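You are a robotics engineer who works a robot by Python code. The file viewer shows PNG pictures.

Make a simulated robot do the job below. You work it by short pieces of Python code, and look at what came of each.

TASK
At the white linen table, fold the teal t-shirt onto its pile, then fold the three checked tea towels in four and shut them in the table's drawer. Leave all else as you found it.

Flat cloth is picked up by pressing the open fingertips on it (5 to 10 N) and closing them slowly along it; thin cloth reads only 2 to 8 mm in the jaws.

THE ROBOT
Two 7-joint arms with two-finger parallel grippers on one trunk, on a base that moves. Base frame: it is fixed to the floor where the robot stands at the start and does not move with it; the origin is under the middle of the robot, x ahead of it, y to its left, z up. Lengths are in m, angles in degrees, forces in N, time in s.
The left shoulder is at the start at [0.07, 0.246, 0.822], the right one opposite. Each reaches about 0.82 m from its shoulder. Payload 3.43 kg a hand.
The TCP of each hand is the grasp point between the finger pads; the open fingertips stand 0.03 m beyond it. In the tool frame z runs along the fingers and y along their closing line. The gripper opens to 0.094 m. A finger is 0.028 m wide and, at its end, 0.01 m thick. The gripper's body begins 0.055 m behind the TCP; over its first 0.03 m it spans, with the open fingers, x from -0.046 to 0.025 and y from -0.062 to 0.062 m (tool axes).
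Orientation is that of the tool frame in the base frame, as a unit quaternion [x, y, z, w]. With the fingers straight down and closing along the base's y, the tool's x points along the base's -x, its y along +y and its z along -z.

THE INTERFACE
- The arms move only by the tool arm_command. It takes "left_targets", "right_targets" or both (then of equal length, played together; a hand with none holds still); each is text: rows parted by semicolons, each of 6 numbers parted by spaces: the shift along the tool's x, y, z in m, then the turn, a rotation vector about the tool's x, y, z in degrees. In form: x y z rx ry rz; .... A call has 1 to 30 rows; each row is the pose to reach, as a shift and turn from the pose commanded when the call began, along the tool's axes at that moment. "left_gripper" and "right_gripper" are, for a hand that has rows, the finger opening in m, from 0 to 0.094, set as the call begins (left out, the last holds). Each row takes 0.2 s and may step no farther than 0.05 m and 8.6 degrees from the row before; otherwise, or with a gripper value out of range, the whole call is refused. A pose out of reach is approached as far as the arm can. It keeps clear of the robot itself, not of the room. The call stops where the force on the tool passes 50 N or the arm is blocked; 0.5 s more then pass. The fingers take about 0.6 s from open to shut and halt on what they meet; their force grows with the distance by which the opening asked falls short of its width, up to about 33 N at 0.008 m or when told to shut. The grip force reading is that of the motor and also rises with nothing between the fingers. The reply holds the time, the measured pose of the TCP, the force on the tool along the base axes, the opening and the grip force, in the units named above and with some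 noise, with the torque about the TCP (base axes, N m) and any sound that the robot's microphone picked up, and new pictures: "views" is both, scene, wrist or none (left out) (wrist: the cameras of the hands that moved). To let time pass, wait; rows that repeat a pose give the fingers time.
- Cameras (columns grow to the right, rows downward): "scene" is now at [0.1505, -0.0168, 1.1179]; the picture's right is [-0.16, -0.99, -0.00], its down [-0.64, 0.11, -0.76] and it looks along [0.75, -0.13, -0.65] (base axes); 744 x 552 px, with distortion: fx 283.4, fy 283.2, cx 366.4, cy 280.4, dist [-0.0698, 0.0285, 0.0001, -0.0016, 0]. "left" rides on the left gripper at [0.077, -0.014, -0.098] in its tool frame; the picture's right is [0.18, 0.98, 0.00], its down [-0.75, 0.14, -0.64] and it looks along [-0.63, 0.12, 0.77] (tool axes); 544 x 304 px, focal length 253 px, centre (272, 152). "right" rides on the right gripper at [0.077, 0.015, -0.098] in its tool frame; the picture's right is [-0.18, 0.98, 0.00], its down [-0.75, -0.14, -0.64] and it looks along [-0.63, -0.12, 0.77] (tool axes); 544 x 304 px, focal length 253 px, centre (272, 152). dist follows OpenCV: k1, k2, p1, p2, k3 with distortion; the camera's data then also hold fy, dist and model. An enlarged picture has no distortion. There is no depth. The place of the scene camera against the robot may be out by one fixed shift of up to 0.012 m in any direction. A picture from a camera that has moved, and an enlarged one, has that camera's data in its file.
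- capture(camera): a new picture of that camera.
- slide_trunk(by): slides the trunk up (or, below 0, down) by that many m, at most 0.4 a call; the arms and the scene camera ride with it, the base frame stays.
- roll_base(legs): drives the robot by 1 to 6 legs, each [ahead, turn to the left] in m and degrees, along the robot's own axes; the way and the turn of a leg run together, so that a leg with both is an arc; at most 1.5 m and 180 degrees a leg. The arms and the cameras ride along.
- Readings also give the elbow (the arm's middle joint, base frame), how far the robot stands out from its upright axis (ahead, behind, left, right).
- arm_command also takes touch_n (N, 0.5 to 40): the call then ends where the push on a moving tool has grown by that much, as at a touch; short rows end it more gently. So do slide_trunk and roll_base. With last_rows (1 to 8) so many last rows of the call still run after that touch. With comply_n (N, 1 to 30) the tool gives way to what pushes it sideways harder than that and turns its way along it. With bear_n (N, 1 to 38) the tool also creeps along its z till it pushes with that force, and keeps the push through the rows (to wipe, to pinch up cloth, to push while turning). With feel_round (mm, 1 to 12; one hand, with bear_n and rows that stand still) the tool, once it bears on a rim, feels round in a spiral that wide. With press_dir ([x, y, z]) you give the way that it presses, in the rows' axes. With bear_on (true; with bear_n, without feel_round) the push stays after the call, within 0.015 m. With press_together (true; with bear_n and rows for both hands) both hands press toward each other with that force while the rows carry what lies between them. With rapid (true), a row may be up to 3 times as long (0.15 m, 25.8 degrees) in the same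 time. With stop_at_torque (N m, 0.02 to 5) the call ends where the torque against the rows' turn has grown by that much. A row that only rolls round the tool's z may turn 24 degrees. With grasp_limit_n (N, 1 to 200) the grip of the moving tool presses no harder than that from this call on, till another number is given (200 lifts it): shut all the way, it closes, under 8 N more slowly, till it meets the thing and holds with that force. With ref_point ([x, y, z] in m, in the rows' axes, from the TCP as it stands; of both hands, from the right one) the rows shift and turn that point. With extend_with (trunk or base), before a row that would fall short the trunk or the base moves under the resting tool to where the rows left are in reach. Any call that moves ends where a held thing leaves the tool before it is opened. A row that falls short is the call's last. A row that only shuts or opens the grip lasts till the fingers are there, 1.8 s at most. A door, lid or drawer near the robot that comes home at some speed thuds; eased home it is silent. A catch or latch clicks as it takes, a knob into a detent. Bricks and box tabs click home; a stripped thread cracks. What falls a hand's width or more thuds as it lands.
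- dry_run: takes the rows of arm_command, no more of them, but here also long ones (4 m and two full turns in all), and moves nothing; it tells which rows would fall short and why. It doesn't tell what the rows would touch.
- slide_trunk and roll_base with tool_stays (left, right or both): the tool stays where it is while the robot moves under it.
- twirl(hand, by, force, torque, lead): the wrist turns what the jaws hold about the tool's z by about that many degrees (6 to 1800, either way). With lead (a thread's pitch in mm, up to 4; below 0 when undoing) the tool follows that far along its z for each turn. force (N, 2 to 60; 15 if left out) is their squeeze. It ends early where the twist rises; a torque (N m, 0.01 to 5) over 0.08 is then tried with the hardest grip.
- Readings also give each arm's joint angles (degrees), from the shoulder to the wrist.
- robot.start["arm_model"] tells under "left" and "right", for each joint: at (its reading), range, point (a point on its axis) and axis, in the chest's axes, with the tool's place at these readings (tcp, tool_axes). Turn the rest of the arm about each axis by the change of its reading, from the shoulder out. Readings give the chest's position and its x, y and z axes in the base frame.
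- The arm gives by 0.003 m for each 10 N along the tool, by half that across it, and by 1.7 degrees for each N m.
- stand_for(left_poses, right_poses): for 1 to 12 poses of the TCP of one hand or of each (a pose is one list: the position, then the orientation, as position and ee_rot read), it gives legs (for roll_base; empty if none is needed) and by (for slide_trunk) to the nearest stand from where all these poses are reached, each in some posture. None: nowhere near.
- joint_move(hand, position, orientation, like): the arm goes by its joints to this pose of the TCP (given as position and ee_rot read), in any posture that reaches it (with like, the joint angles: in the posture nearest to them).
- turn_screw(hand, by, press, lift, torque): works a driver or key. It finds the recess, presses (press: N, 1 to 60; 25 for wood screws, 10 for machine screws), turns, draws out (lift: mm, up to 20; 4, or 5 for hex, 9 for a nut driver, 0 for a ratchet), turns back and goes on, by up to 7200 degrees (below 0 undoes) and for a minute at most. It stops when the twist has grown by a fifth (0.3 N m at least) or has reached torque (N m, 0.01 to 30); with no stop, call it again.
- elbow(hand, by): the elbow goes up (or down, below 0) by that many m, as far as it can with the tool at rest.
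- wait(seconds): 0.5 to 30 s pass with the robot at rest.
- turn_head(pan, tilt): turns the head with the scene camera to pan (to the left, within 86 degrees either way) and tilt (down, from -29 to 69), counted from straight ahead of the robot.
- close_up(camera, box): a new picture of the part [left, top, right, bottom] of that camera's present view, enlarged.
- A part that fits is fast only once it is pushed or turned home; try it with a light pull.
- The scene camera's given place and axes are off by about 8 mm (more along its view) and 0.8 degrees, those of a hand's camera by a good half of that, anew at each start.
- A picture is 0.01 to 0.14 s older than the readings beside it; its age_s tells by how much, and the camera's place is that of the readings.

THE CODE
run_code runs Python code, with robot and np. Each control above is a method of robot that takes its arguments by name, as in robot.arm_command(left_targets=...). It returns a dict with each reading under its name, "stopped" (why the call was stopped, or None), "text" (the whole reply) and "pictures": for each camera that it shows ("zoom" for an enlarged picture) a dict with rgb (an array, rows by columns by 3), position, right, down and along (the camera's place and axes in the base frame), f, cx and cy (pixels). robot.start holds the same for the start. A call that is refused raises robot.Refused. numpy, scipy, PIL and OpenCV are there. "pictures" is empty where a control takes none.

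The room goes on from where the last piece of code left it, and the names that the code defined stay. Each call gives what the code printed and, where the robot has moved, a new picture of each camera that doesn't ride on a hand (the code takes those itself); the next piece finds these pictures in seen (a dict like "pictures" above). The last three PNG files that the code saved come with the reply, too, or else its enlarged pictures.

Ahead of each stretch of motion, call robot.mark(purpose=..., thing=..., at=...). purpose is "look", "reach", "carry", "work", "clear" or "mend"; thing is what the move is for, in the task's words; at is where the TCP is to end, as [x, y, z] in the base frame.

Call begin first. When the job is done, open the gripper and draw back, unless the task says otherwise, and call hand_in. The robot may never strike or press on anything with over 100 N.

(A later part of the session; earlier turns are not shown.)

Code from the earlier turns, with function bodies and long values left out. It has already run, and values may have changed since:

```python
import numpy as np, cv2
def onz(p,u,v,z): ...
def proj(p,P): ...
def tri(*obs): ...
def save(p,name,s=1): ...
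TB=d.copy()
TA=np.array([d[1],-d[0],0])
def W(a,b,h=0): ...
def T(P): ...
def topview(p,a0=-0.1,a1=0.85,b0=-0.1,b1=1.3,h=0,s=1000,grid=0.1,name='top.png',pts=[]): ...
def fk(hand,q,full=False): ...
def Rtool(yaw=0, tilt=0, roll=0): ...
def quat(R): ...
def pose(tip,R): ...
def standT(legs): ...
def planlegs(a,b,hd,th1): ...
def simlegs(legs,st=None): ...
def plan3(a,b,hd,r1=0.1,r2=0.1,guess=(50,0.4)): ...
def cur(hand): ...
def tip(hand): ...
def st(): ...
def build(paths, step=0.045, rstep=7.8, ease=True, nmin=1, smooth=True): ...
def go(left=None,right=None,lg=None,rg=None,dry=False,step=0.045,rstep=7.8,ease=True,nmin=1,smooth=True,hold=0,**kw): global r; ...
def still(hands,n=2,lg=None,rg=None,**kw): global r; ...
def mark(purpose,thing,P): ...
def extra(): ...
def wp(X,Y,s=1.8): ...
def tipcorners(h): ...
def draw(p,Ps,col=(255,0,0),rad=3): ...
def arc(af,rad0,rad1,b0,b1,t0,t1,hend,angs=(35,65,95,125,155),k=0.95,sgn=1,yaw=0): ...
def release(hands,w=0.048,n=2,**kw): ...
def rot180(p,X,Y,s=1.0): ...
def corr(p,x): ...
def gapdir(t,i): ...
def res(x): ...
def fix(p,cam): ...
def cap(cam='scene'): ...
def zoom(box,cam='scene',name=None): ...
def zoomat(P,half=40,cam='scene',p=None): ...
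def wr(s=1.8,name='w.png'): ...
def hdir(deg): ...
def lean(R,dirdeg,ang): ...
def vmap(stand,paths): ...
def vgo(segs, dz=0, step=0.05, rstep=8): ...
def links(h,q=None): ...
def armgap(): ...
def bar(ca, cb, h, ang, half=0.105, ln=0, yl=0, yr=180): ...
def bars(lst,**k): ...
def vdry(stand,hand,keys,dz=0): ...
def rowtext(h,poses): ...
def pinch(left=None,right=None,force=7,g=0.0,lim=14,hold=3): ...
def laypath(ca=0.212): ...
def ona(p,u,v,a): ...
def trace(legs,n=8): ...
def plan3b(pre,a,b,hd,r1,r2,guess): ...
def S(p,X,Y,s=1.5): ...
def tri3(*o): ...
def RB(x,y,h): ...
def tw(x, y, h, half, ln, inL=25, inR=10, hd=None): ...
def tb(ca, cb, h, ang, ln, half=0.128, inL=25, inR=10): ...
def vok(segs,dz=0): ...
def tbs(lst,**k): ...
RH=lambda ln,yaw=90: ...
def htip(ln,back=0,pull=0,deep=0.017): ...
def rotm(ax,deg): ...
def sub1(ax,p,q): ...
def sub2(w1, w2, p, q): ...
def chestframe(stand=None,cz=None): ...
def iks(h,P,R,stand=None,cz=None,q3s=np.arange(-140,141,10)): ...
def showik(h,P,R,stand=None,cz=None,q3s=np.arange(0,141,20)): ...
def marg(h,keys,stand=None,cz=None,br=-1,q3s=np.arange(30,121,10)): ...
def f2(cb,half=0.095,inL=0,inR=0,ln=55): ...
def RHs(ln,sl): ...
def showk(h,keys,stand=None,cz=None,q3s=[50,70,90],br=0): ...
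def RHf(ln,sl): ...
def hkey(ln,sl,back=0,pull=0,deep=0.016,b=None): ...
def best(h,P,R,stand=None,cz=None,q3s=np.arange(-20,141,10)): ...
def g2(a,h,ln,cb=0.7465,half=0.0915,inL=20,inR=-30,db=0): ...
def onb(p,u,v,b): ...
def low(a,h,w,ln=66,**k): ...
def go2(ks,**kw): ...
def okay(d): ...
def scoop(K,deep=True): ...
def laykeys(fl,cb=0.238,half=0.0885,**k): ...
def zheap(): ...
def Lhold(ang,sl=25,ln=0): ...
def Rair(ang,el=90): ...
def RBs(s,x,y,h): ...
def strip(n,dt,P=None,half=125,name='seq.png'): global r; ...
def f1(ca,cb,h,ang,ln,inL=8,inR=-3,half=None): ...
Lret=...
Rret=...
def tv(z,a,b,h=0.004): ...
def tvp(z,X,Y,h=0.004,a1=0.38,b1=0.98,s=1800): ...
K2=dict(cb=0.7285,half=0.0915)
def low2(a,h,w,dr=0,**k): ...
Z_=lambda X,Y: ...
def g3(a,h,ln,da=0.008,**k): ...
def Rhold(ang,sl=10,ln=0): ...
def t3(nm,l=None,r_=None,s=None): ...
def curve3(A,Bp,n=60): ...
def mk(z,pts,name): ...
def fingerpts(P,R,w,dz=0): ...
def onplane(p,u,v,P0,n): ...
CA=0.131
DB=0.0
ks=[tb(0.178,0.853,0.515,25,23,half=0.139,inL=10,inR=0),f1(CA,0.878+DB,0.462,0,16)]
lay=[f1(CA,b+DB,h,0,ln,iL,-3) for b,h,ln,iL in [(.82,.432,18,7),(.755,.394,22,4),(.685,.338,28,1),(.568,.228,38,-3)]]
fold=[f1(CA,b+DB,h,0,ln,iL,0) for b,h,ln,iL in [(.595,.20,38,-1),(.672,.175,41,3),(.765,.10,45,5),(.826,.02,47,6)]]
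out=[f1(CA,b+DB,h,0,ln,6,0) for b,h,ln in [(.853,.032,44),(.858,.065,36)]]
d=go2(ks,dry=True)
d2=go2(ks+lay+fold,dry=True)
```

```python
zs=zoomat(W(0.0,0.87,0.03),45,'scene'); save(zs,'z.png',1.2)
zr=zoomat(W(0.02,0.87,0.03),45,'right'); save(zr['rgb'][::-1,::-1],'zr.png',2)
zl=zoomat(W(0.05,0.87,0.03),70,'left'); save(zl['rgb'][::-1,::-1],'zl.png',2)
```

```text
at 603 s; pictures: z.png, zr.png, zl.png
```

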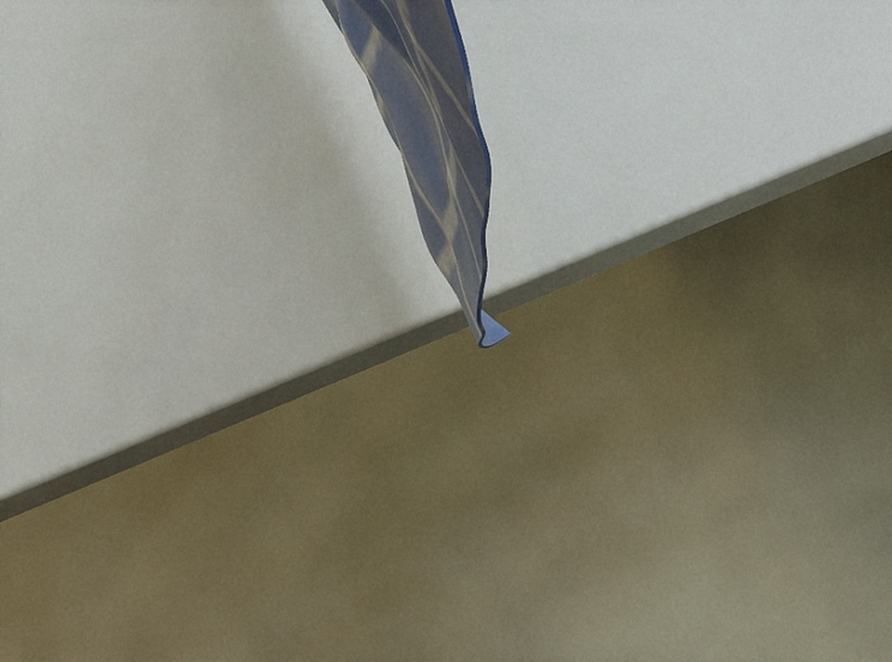

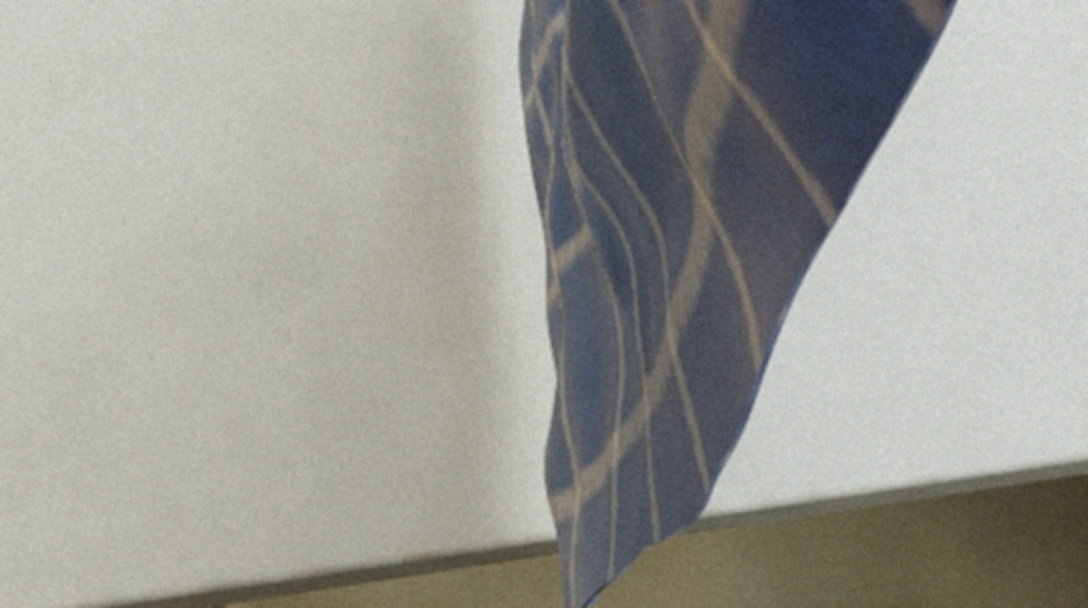

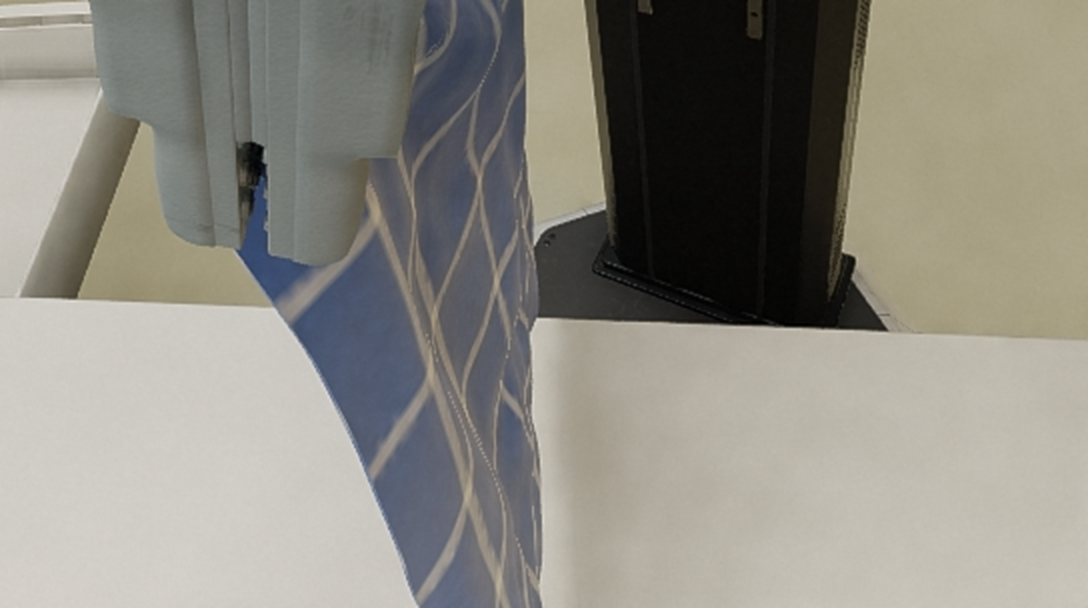

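```python
print(T(onz(*S(zs,482,347,1.2),0.85)),T(onz(*S(zs,440,317,1.2),0.82)))
d=go2(lay,dry=True)
if okay(d):
    mark('work','blue tea towel',W(CA,0.585,0.25))
    go2(lay,step=0.04); st()
    p=cap('scene'); zs=zoomat(W(0.13,0.75,0.03),95,'scene'); save(zs,'z.png',1.4)
    topview(zs,-0.08,0.35,0.5,0.95,0.002,1800,0.05,'top.png')
```

```text
[-0.0092  0.8632  0.03  ] [ 0.0125  0.8697 -0.    ]
10 rows: every row is in reach
left tip [0.2703 0.5675 0.2285] zdir [ 0.05 -0.61 -0.79] w 0.0019 gf 16.1 F [1.0, 1.0, 0.6] q [81.3, -2.3, 111.2, 48.6, -80.4, -74.1, -89.8] elb [0.11 1.01 0.36]
right tip [-0.0102  0.57    0.226 ] zdir [-0.06 -0.61 -0.79] w 0.0019 gf 16.6 F [-0.2, 0.1, -0.2] q [132.2, 38.0, 51.5, 129.9, -48.5, -118.7, 97.8] elb [-0.22  0.48  0.54]
t 607.1 stopped None base [ -0.2957   0.9583 -23.0454] chest z 1.2145
at 607 s; pictures: scene, z.png, top.png
```

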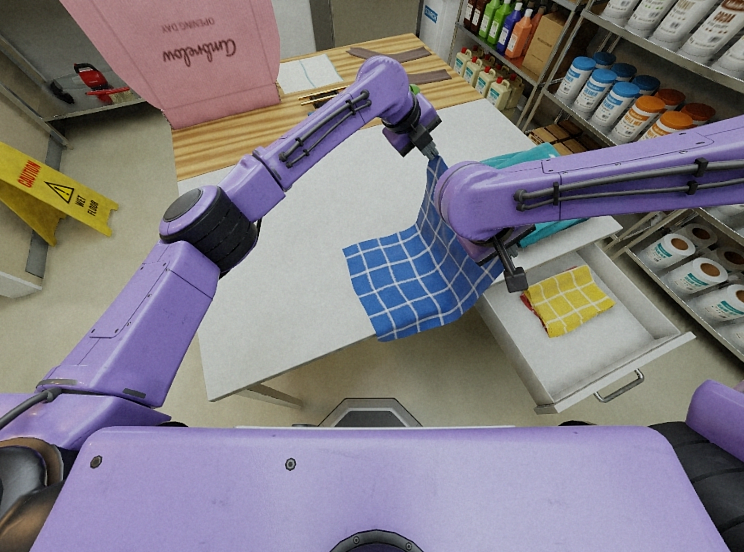

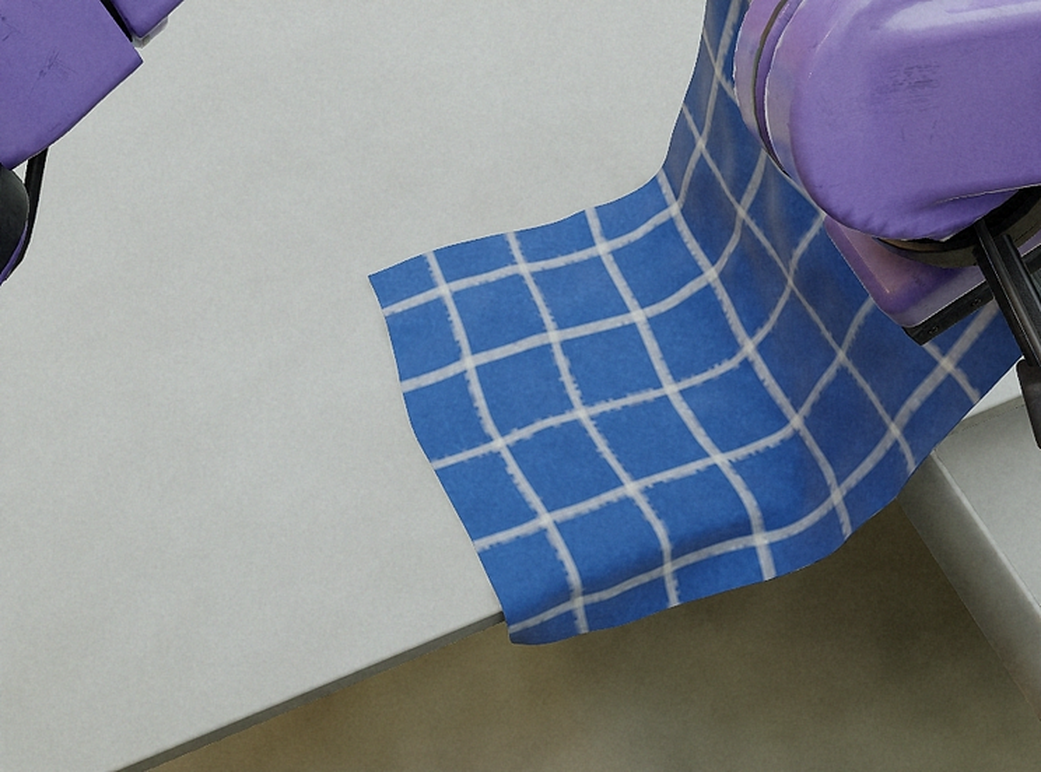

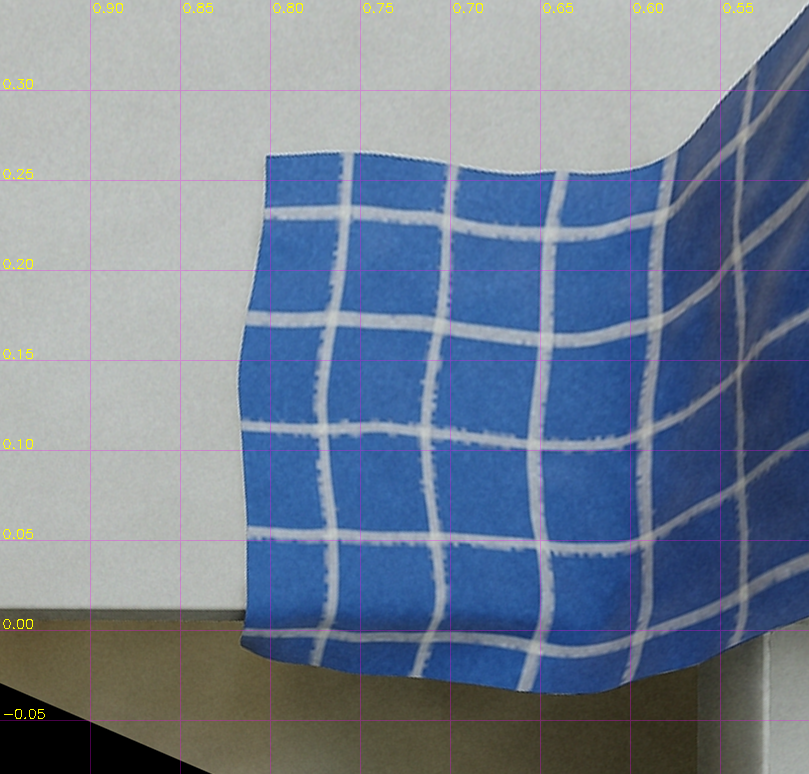

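```python
HY=0.142
fold=[f1(a,b,h,0,ln,iL,0) for a,b,h,ln,iL in [(.126,.578,.202,38,-1),(.120,.647,.175,41,3),(.118,.735,.10,45,5),(.117,.793,.022,47,6)]]
out=[f1(.117,b,h,0,ln,6,0) for b,h,ln in [(.822,.033,45),(.828,.066,36)]]
d=go2(fold,dry=True); d2=go2(fold+out,dry=True)
if okay(d) and okay(d2):
    mark('work','blue tea towel',W(.117,0.815,0.042))
    go2(fold,step=0.035); st()
    zs=zoomat(W(0.12,0.73,0.01),80,'scene'); save(zs,'z.png',1.4); wr()
```

```text
9 rows: every row is in reach
11 rows: every row is in reach
left tip [0.2594 0.7924 0.0208] zdir [-0.1  -0.73 -0.68] w 0.0019 gf 16.1 F [0.3, 2.0, 1.1] q [43.7, 38.0, 119.7, 83.5, -73.5, -56.3, -122.5] elb [0.09 1.23 0.23]
right tip [-0.0253  0.7927  0.0217] zdir [ 0.   -0.73 -0.68] w 0.0019 gf 16.8 F [1.2, 0.2, -0.2] q [93.3, -17.6, 50.8, 100.7, -50.3, -120.1, 135.7] elb [-0.04  0.7   0.39]
t 610.1 stopped None base [ -0.2957   0.9583 -23.0454] chest z 1.2144
at 610 s; pictures: scene, z.png, w.png
```

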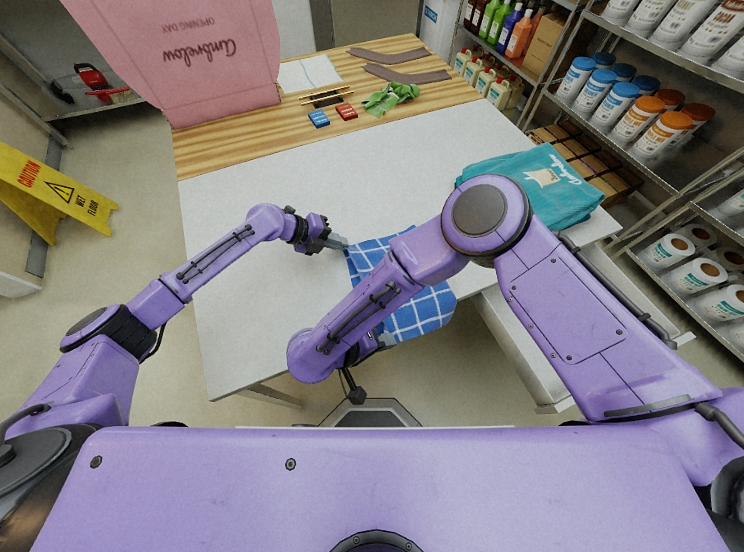

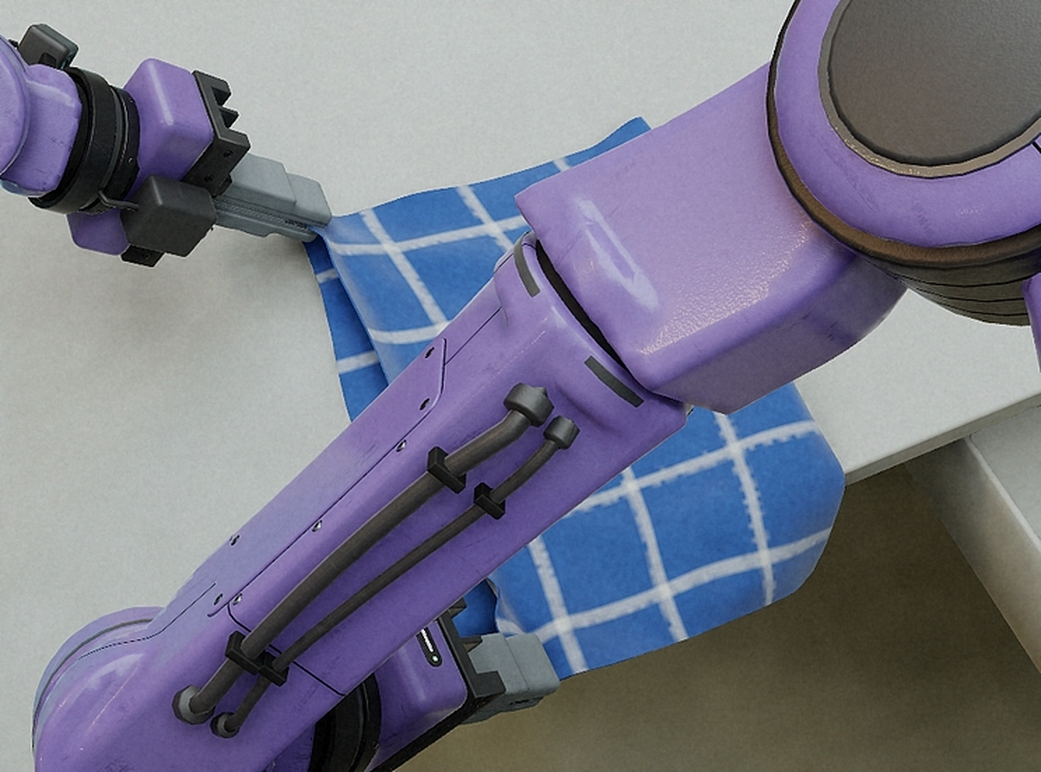

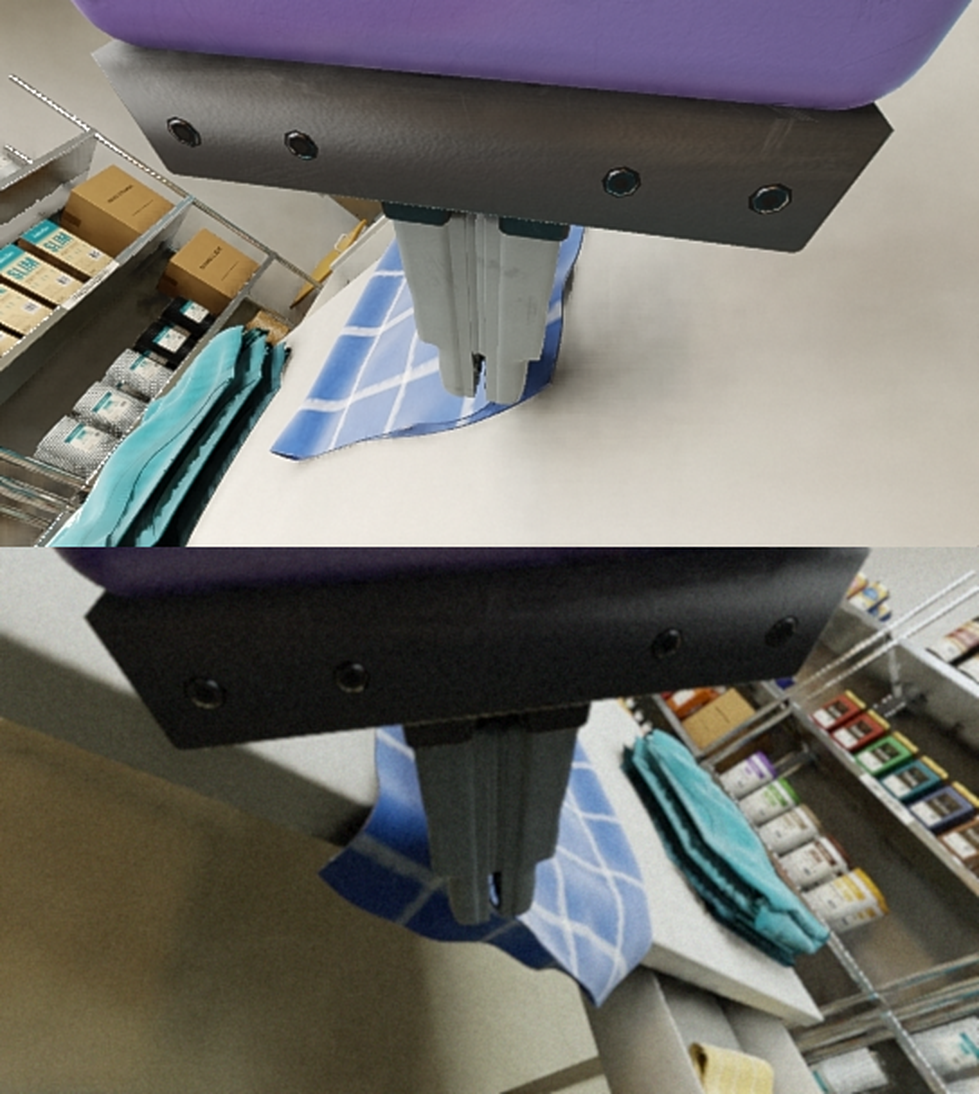

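```python
z1=zoomat(W(0.22,0.79,0.01),26,'scene'); z2=zoomat(W(0.02,0.79,0.01),26,'scene')
save(np.concatenate([z1['rgb'],z2['rgb']],1),'z.png',1)
zl=zoomat(W(0.18,0.79,0.01),65,'left'); save(zl['rgb'][::-1,::-1],'zl.png',1.6)
zr=zoomat(W(0.02,0.80,0.0),75,'right'); save(zr['rgb'][::-1,::-1],'zr.png',1.6)
```

```text
at 610 s; pictures: z.png, zl.png, zr.png
```

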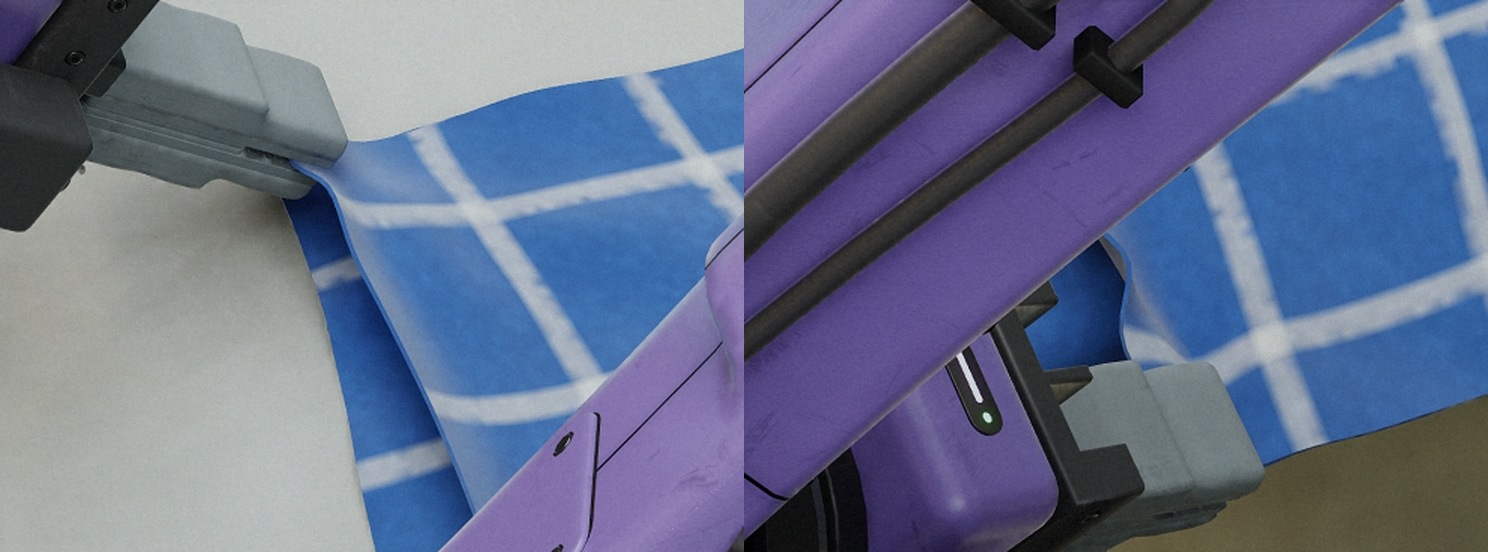

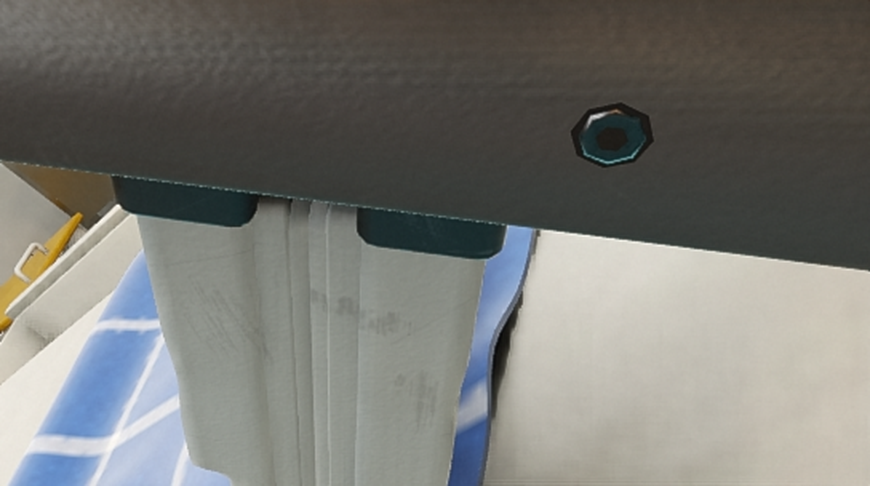

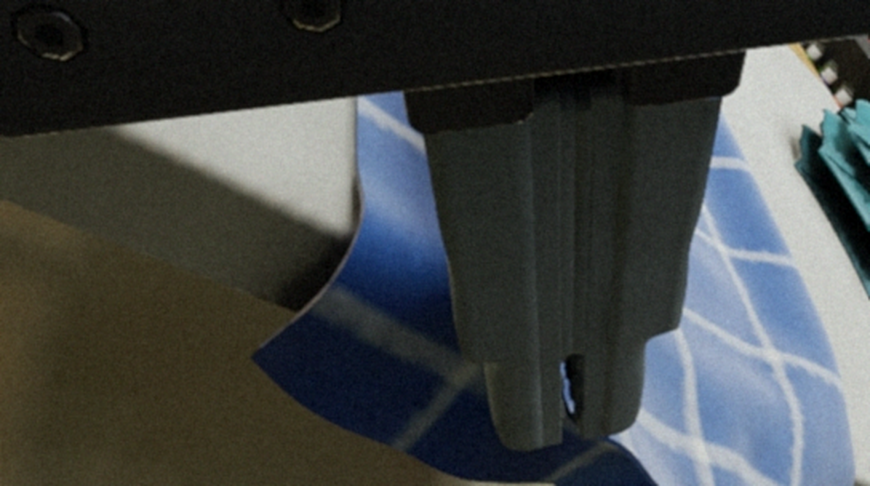

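```python
for z,u,v,h in [(z1,480,210,0.008),(z1,590,390,0.006),(z1,420,135,0.01),(z2,1265-744,335,0.012),(z2,1215-744,160,0.007),(z2,1305-744,447,0.012)]: print(T(onz(z,u,v,0.82+h)))
print('lower hem'); 
for u,v in [(287,205),(315,280),(358,475)]: print(T(onz(z1,u,v,0.822)))
```

```text
[0.2304 0.7575 0.008 ]
[0.1716 0.7526 0.006 ]
[0.2567 0.7633 0.01  ]
[-0.0053  0.7674  0.012 ]
[0.0374 0.7587 0.007 ]
[-0.0311  0.7705  0.012 ]
lower hem
[0.2554 0.8014 0.002 ]
[0.2312 0.803  0.002 ]
[0.1743 0.8138 0.002 ]
at 610 s; pictures: none, as the robot has not moved
```

```python
last=[f1(.118,.799,.019,0,47,6,0)]
out=[f1(.118,b,h,0,ln,6,0) for b,h,ln in [(.826,.031,45),(.833,.066,36)]]
d=go2(last+out,dry=True)
if okay(d):
    go2(last,nmin=1)
    mark('clear','blue tea towel',W(.118,0.85,0.09))
    release(['left','right'],0.018,2,grasp_limit_n=200)
    go2(out,step=0.025); st()
    zs=zoomat(W(0.12,0.73,0.01),80,'scene'); save(zs,'z.png',1.4); wr()
```

```text
3 rows: every row is in reach
left tip [0.2605 0.8334 0.0659] zdir [-0.1  -0.59 -0.8 ] w 0.0178 gf 0.2 F [0.9, 1.4, 0.6] q [52.8, 45.1, 115.3, 92.3, -73.2, -69.2, -105.2] elb [0.11 1.26 0.27]
right tip [-0.0245  0.8322  0.0653] zdir [ 0.   -0.59 -0.81] w 0.0178 gf 0.0 F [0.3, 0.3, -0.8] q [93.3, -10.0, 63.6, 107.2, -50.2, -123.5, 137.1] elb [-0.04  0.67  0.4 ]
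t 614.5 stopped None base [ -0.2957   0.9583 -23.0454] chest z 1.2162
at 614 s; pictures: scene, z.png, w.png
```

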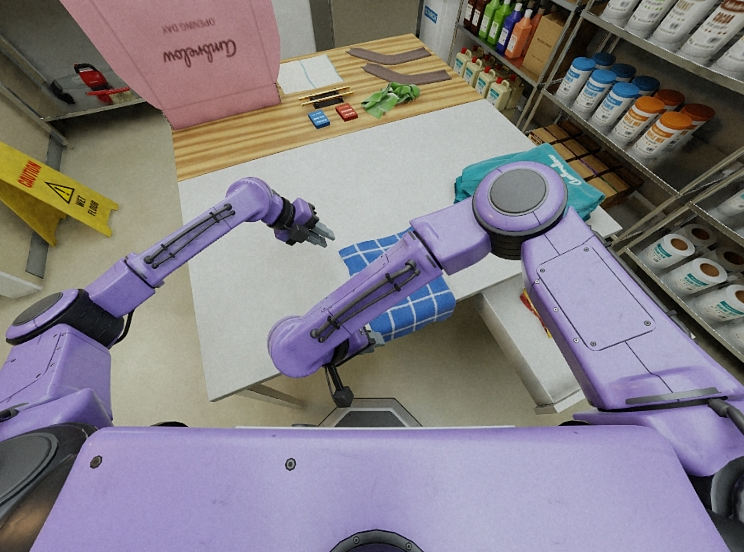

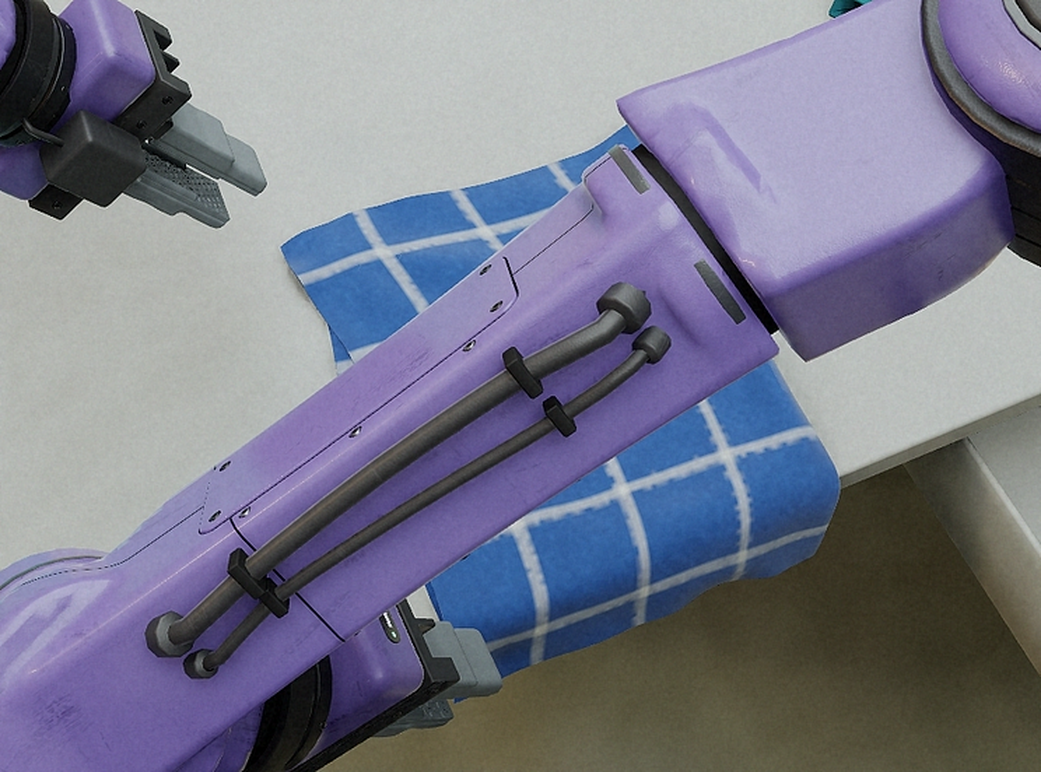

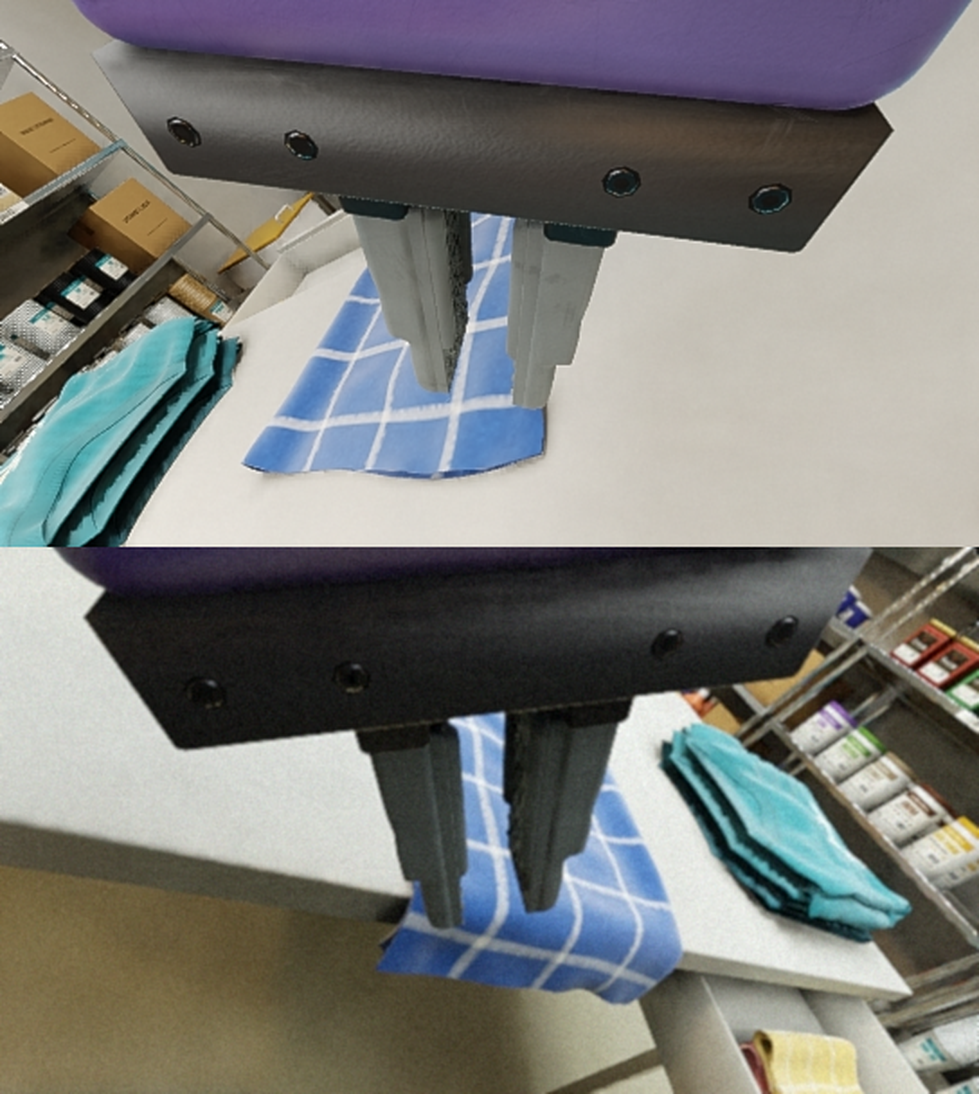

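```python
def desc(k):
    P,R=k; return np.round(T(P),3).tolist(),np.round([R[:,2]@TA,R[:,2]@TB,R[2,2]],2).tolist(),np.round([R[:,0]@TA,R[:,0]@TB,R[2,0]],2).tolist()
print(K2)
for k in Lret: print('L',desc(k))
for k in Rret: print('R',desc(k))
for z,u,v,h in [(zs,838,480,0.005),(zs,780,368,0.008),(zs,626,125,0.008),(zs,280,247,0.004),(zs,430,590,0.004)]: print(T(onz(*S(z,u,v,1.4),0.82+h)))
S2=tuple(simlegs([[-0.085,0]])); print(S2)
KB=dict(cb=0.707,half=0.0895)
sc=[low(a,h,0.08,**KB) for a,h in [(-.04,-.05),(0,-.052),(.012,-.044),(0,-.027)]]
f2=[g2(*v,**KB) for v in [(-.004,.02,62),(-.012,.12,42),(-.04,.225,20),(-.04,.272,10),(-.012,.25,8),(.05,.238,8),(.11,.2,10),(.185,.105,16),(.224,.05,22),(.185,.09,26),(.115,.115,36),(.045,.08,52),(-.002,.017,64)]]
for L_,R_ in sc+f2:
    print(np.round(T(L_[0]),3),best('left',L_[0]-0.03*L_[1][:,2],L_[1],S2,1.215),best('right',R_[0]-0.03*R_[1][:,2],R_[1],S2,1.215))
```

```text
{'cb': 0.7285, 'half': 0.0915}
L ([0.11, 0.915, 0.08], [-0.04, -0.5, -0.87], [0.93, 0.29, -0.21])
L ([0.07, 0.905, 0.08], [0.1, -0.36, -0.93], [0.72, 0.67, -0.19])
L ([0.01, 0.875, 0.07], [0.41, -0.29, -0.87], [0.4, 0.91, -0.11])
L ([-0.035, 0.852, 0.035], [0.74, -0.34, -0.58], [0.27, 0.94, -0.21])
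L ([-0.045, 0.843, -0.005], [0.86, -0.34, -0.38], [0.31, 0.94, -0.14])
R ([-0.06, 0.8, 0.06], [0.04, -0.5, -0.87], [-0.95, -0.28, 0.11])
R ([-0.04, 0.71, 0.055], [0.15, -0.41, -0.9], [-0.76, -0.63, 0.16])
R ([-0.04, 0.67, 0.045], [0.36, -0.46, -0.81], [-0.52, -0.82, 0.24])
R ([-0.043, 0.662, 0.025], [0.68, -0.5, -0.53], [-0.39, -0.87, 0.31])
R ([-0.045, 0.665, -0.005], [0.79, -0.5, -0.35], [-0.46, -0.87, 0.2])
[0.0084 0.5996 0.005 ]
[0.0766 0.595  0.008 ]
[0.2562 0.5952 0.008 ]
[0.2597 0.8148 0.004 ]
[0.0378 0.8177 0.004 ]
(np.float64(-0.3739074490963223), np.float64(0.9916078315230841), np.float64(-23.045392509498896))
[-0.024  0.797 -0.013] (19, [50, 4, 60, 102, -144, -138, 88]) (23, [88, 13, 20, 120, -133, -126, 102])
[ 0.016  0.797 -0.015] (22, [65, 0, 50, 102, -131, -133, 98]) (28, [91, 8, 20, 115, -133, -116, 98])
[ 0.028  0.797 -0.007] (23, [68, 0, 50, 103, -131, -131, 97]) (29, [93, 7, 20, 114, -132, -113, 97])
[0.016 0.797 0.01 ] (22, [58, 7, 60, 106, -141, -134, 86]) (24, [96, 8, 20, 119, -131, -116, 98])
[-0.004  0.797  0.02 ] (25, [61, 5, 60, 110, -132, -138, 91]) (18, [100, 10, 20, 125, -130, -115, 95])
[-0.012  0.797  0.12 ] (14, [115, -1, 60, 129, -98, -95, 94]) (2, [130, 23, 30, 141, -114, -86, 52])
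[-0.04   0.797  0.225] (14, [154, 7, 60, 129, -62, -46, 51]) (6, [153, 32, 40, 137, -67, -82, 3])
[-0.04   0.797  0.272] (19, [141, 22, 70, 124, -49, -63, 43]) (16, [149, 35, 50, 127, -47, -100, -5])
[-0.012  0.797  0.25 ] (21, [144, 20, 60, 122, -47, -53, 31]) (23, [143, 30, 50, 120, -49, -98, -7])
[0.05  0.797 0.238] (28, [135, 25, 60, 115, -51, -58, 26]) (36, [127, 28, 60, 107, -53, -107, -6])
[0.11  0.796 0.2  ] (34, [134, 21, 50, 109, -53, -49, 15]) (47, [110, 24, 70, 94, -64, -112, -6])
[0.185 0.797 0.105] (44, [115, 22, 50, 99, -78, -45, 19]) (40, [80, 17, 90, 76, -94, -111, -12])
[0.224 0.796 0.05 ] (51, [90, 29, 70, 92, -101, -58, 21]) (35, [74, 12, 90, 65, -110, -97, -17])
[0.185 0.797 0.09 ] (38, [113, 21, 50, 105, -101, -50, 39]) (45, [76, 22, 90, 85, -108, -105, -6])
[0.115 0.796 0.115] (24, [132, 1, 40, 119, -111, -50, 74]) (31, [121, 17, 40, 112, -102, -74, 23])
[0.045 0.797 0.08 ] (21, [88, 9, 60, 122, -117, -116, 87]) (15, [126, -4, 20, 128, -123, -78, 79])
[-0.002  0.797  0.017] (24, [59, 5, 60, 109, -135, -139, 90]) (19, [97, 10, 20, 124, -130, -118, 98])
at 614 s; pictures: none, as the robot has not moved
```

```python
KB=dict(cb=0.706,half=0.0895)
pre=g2(-0.052,-0.008,66,db=0.024,**KB)
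sh=-0.0225*TB
Lr=[(P+sh*w,R) for (P,R),w in zip(Lret[:-1],[0.8,1,1,1])]+[pre[0]]
Rr_=[(P+sh*w-0.008*TA,R) for (P,R),w in zip(Rret[:-1],[0.5,1,1,1])]+[pre[1]]
print(vok([(S2,Lr,Rr_)]))
mark('reach','blue tea towel',W(-0.075,0.74,0.005))
r=robot.roll_base(legs=[[-0.085,0]]); st()
d=go(left=Lr,right=Rr_,dry=True)
if okay(d):
    go(left=Lr,right=Rr_,lg=0.08,rg=0.08); st(); print(armgap()); wr()
    zs=zoomat(W(0.10,0.71,0.0),75,'scene'); save(zs,'z.png',1.3)
```

```text
OK
left tip [0.1801 0.8773 0.0683] zdir [-0.1  -0.59 -0.8 ] w 0.0178 gf 0.1 F [0.9, 1.4, 0.3] q [53.8, 42.6, 114.5, 90.0, -73.8, -70.0, -104.3] elb [0.03 1.28 0.27]
right tip [-0.1043  0.8764  0.0676] zdir [ 0.01 -0.6  -0.8 ] w 0.0178 gf 0.0 F [-0.2, -0.3, -0.6] q [92.7, -7.3, 63.5, 108.6, -52.2, -123.0, 135.9] elb [-0.12  0.69  0.4 ]
t 616.5 stopped None base [ -0.3762   0.994  -23.0454] chest z 1.216
16 rows: every row is in reach
left short by 0.0089
right short by 0.0101
left tip [-0.0494  0.8115 -0.0111] zdir [ 0.85 -0.34 -0.39] w 0.0798 gf 0.0 F [3.0, 1.2, -1.0] q [46.2, 6.6, 62.4, 101.7, -151.7, -135.2, 83.1] elb [-0.03  1.12  0.18]
right tip [-0.05    0.6317 -0.0125] zdir [ 0.79 -0.5  -0.36] w 0.0798 gf 0.1 F [0.6, -0.6, 0.2] q [69.2, 40.4, 42.4, 118.7, -164.0, -117.3, 71.3] elb [-0.28  0.5   0.29]
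t 621.0 stopped None base [ -0.376    0.9938 -23.1454] chest z 1.2161
0.031706709106624945
at 621 s; pictures: scene, w.png, z.png
```

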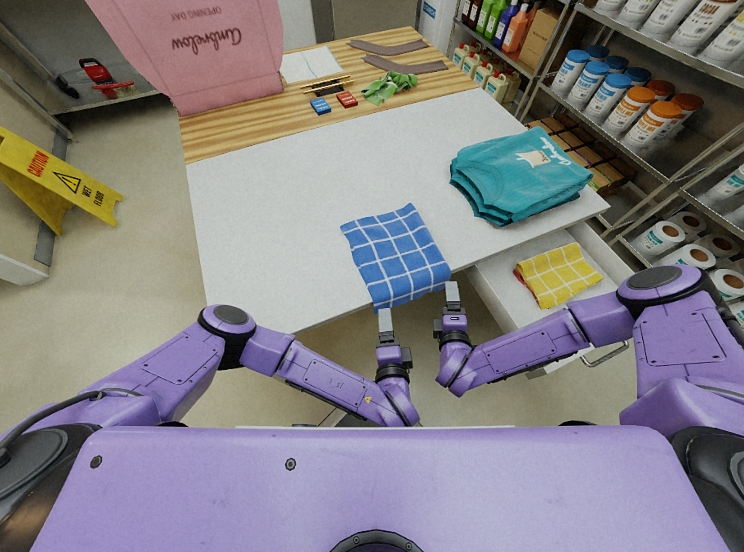

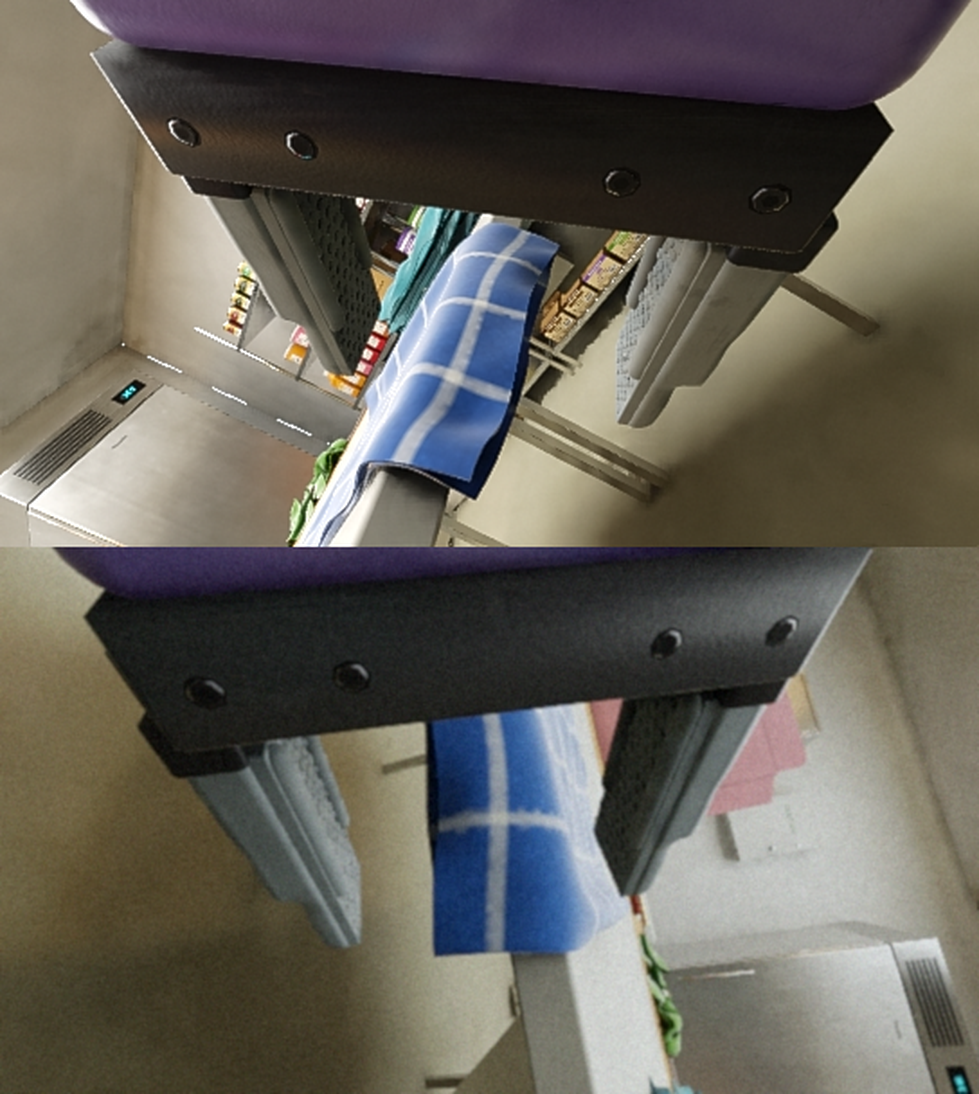

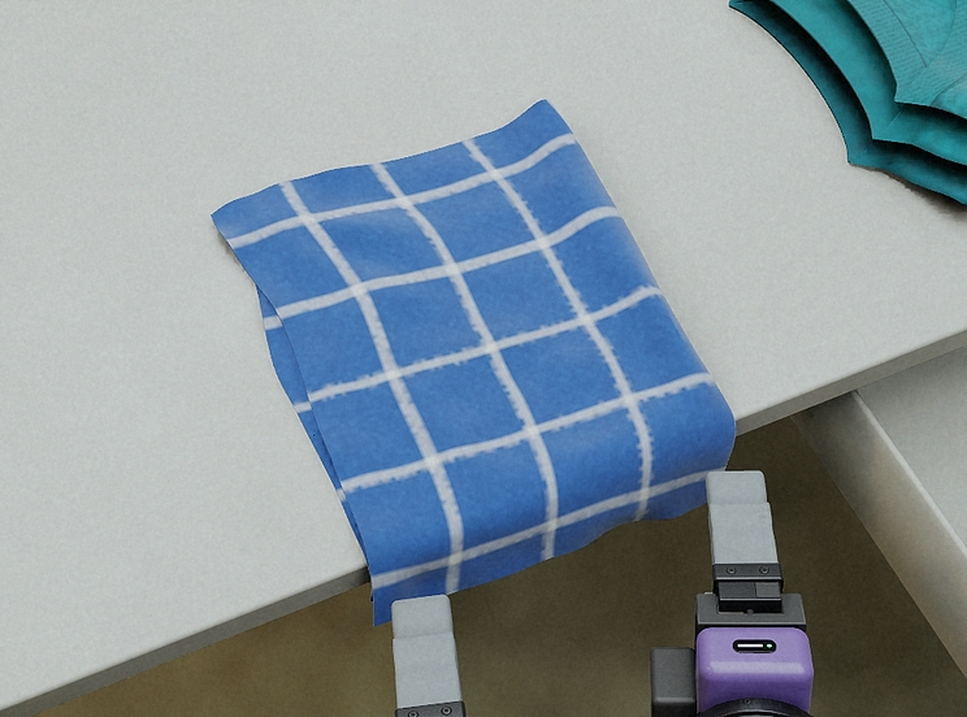

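```python
zl=zoomat(W(-0.015,0.77,-0.02),95,'left'); zr=zoomat(W(-0.015,0.63,-0.02),90,'right')
save(zl['rgb'][::-1,::-1],'zl.png',2); save(zr['rgb'][::-1,::-1],'zr.png',2)
z1=zoomat(W(-0.015,0.71,-0.02),42,'scene'); save(z1,'z.png',1.5)
print(T(tip('left')),T(tip('right')))
```

```text
[-0.0494  0.8115 -0.0111] [-0.05    0.6317 -0.0125]
at 621 s; pictures: zl.png, zr.png, z.png
```

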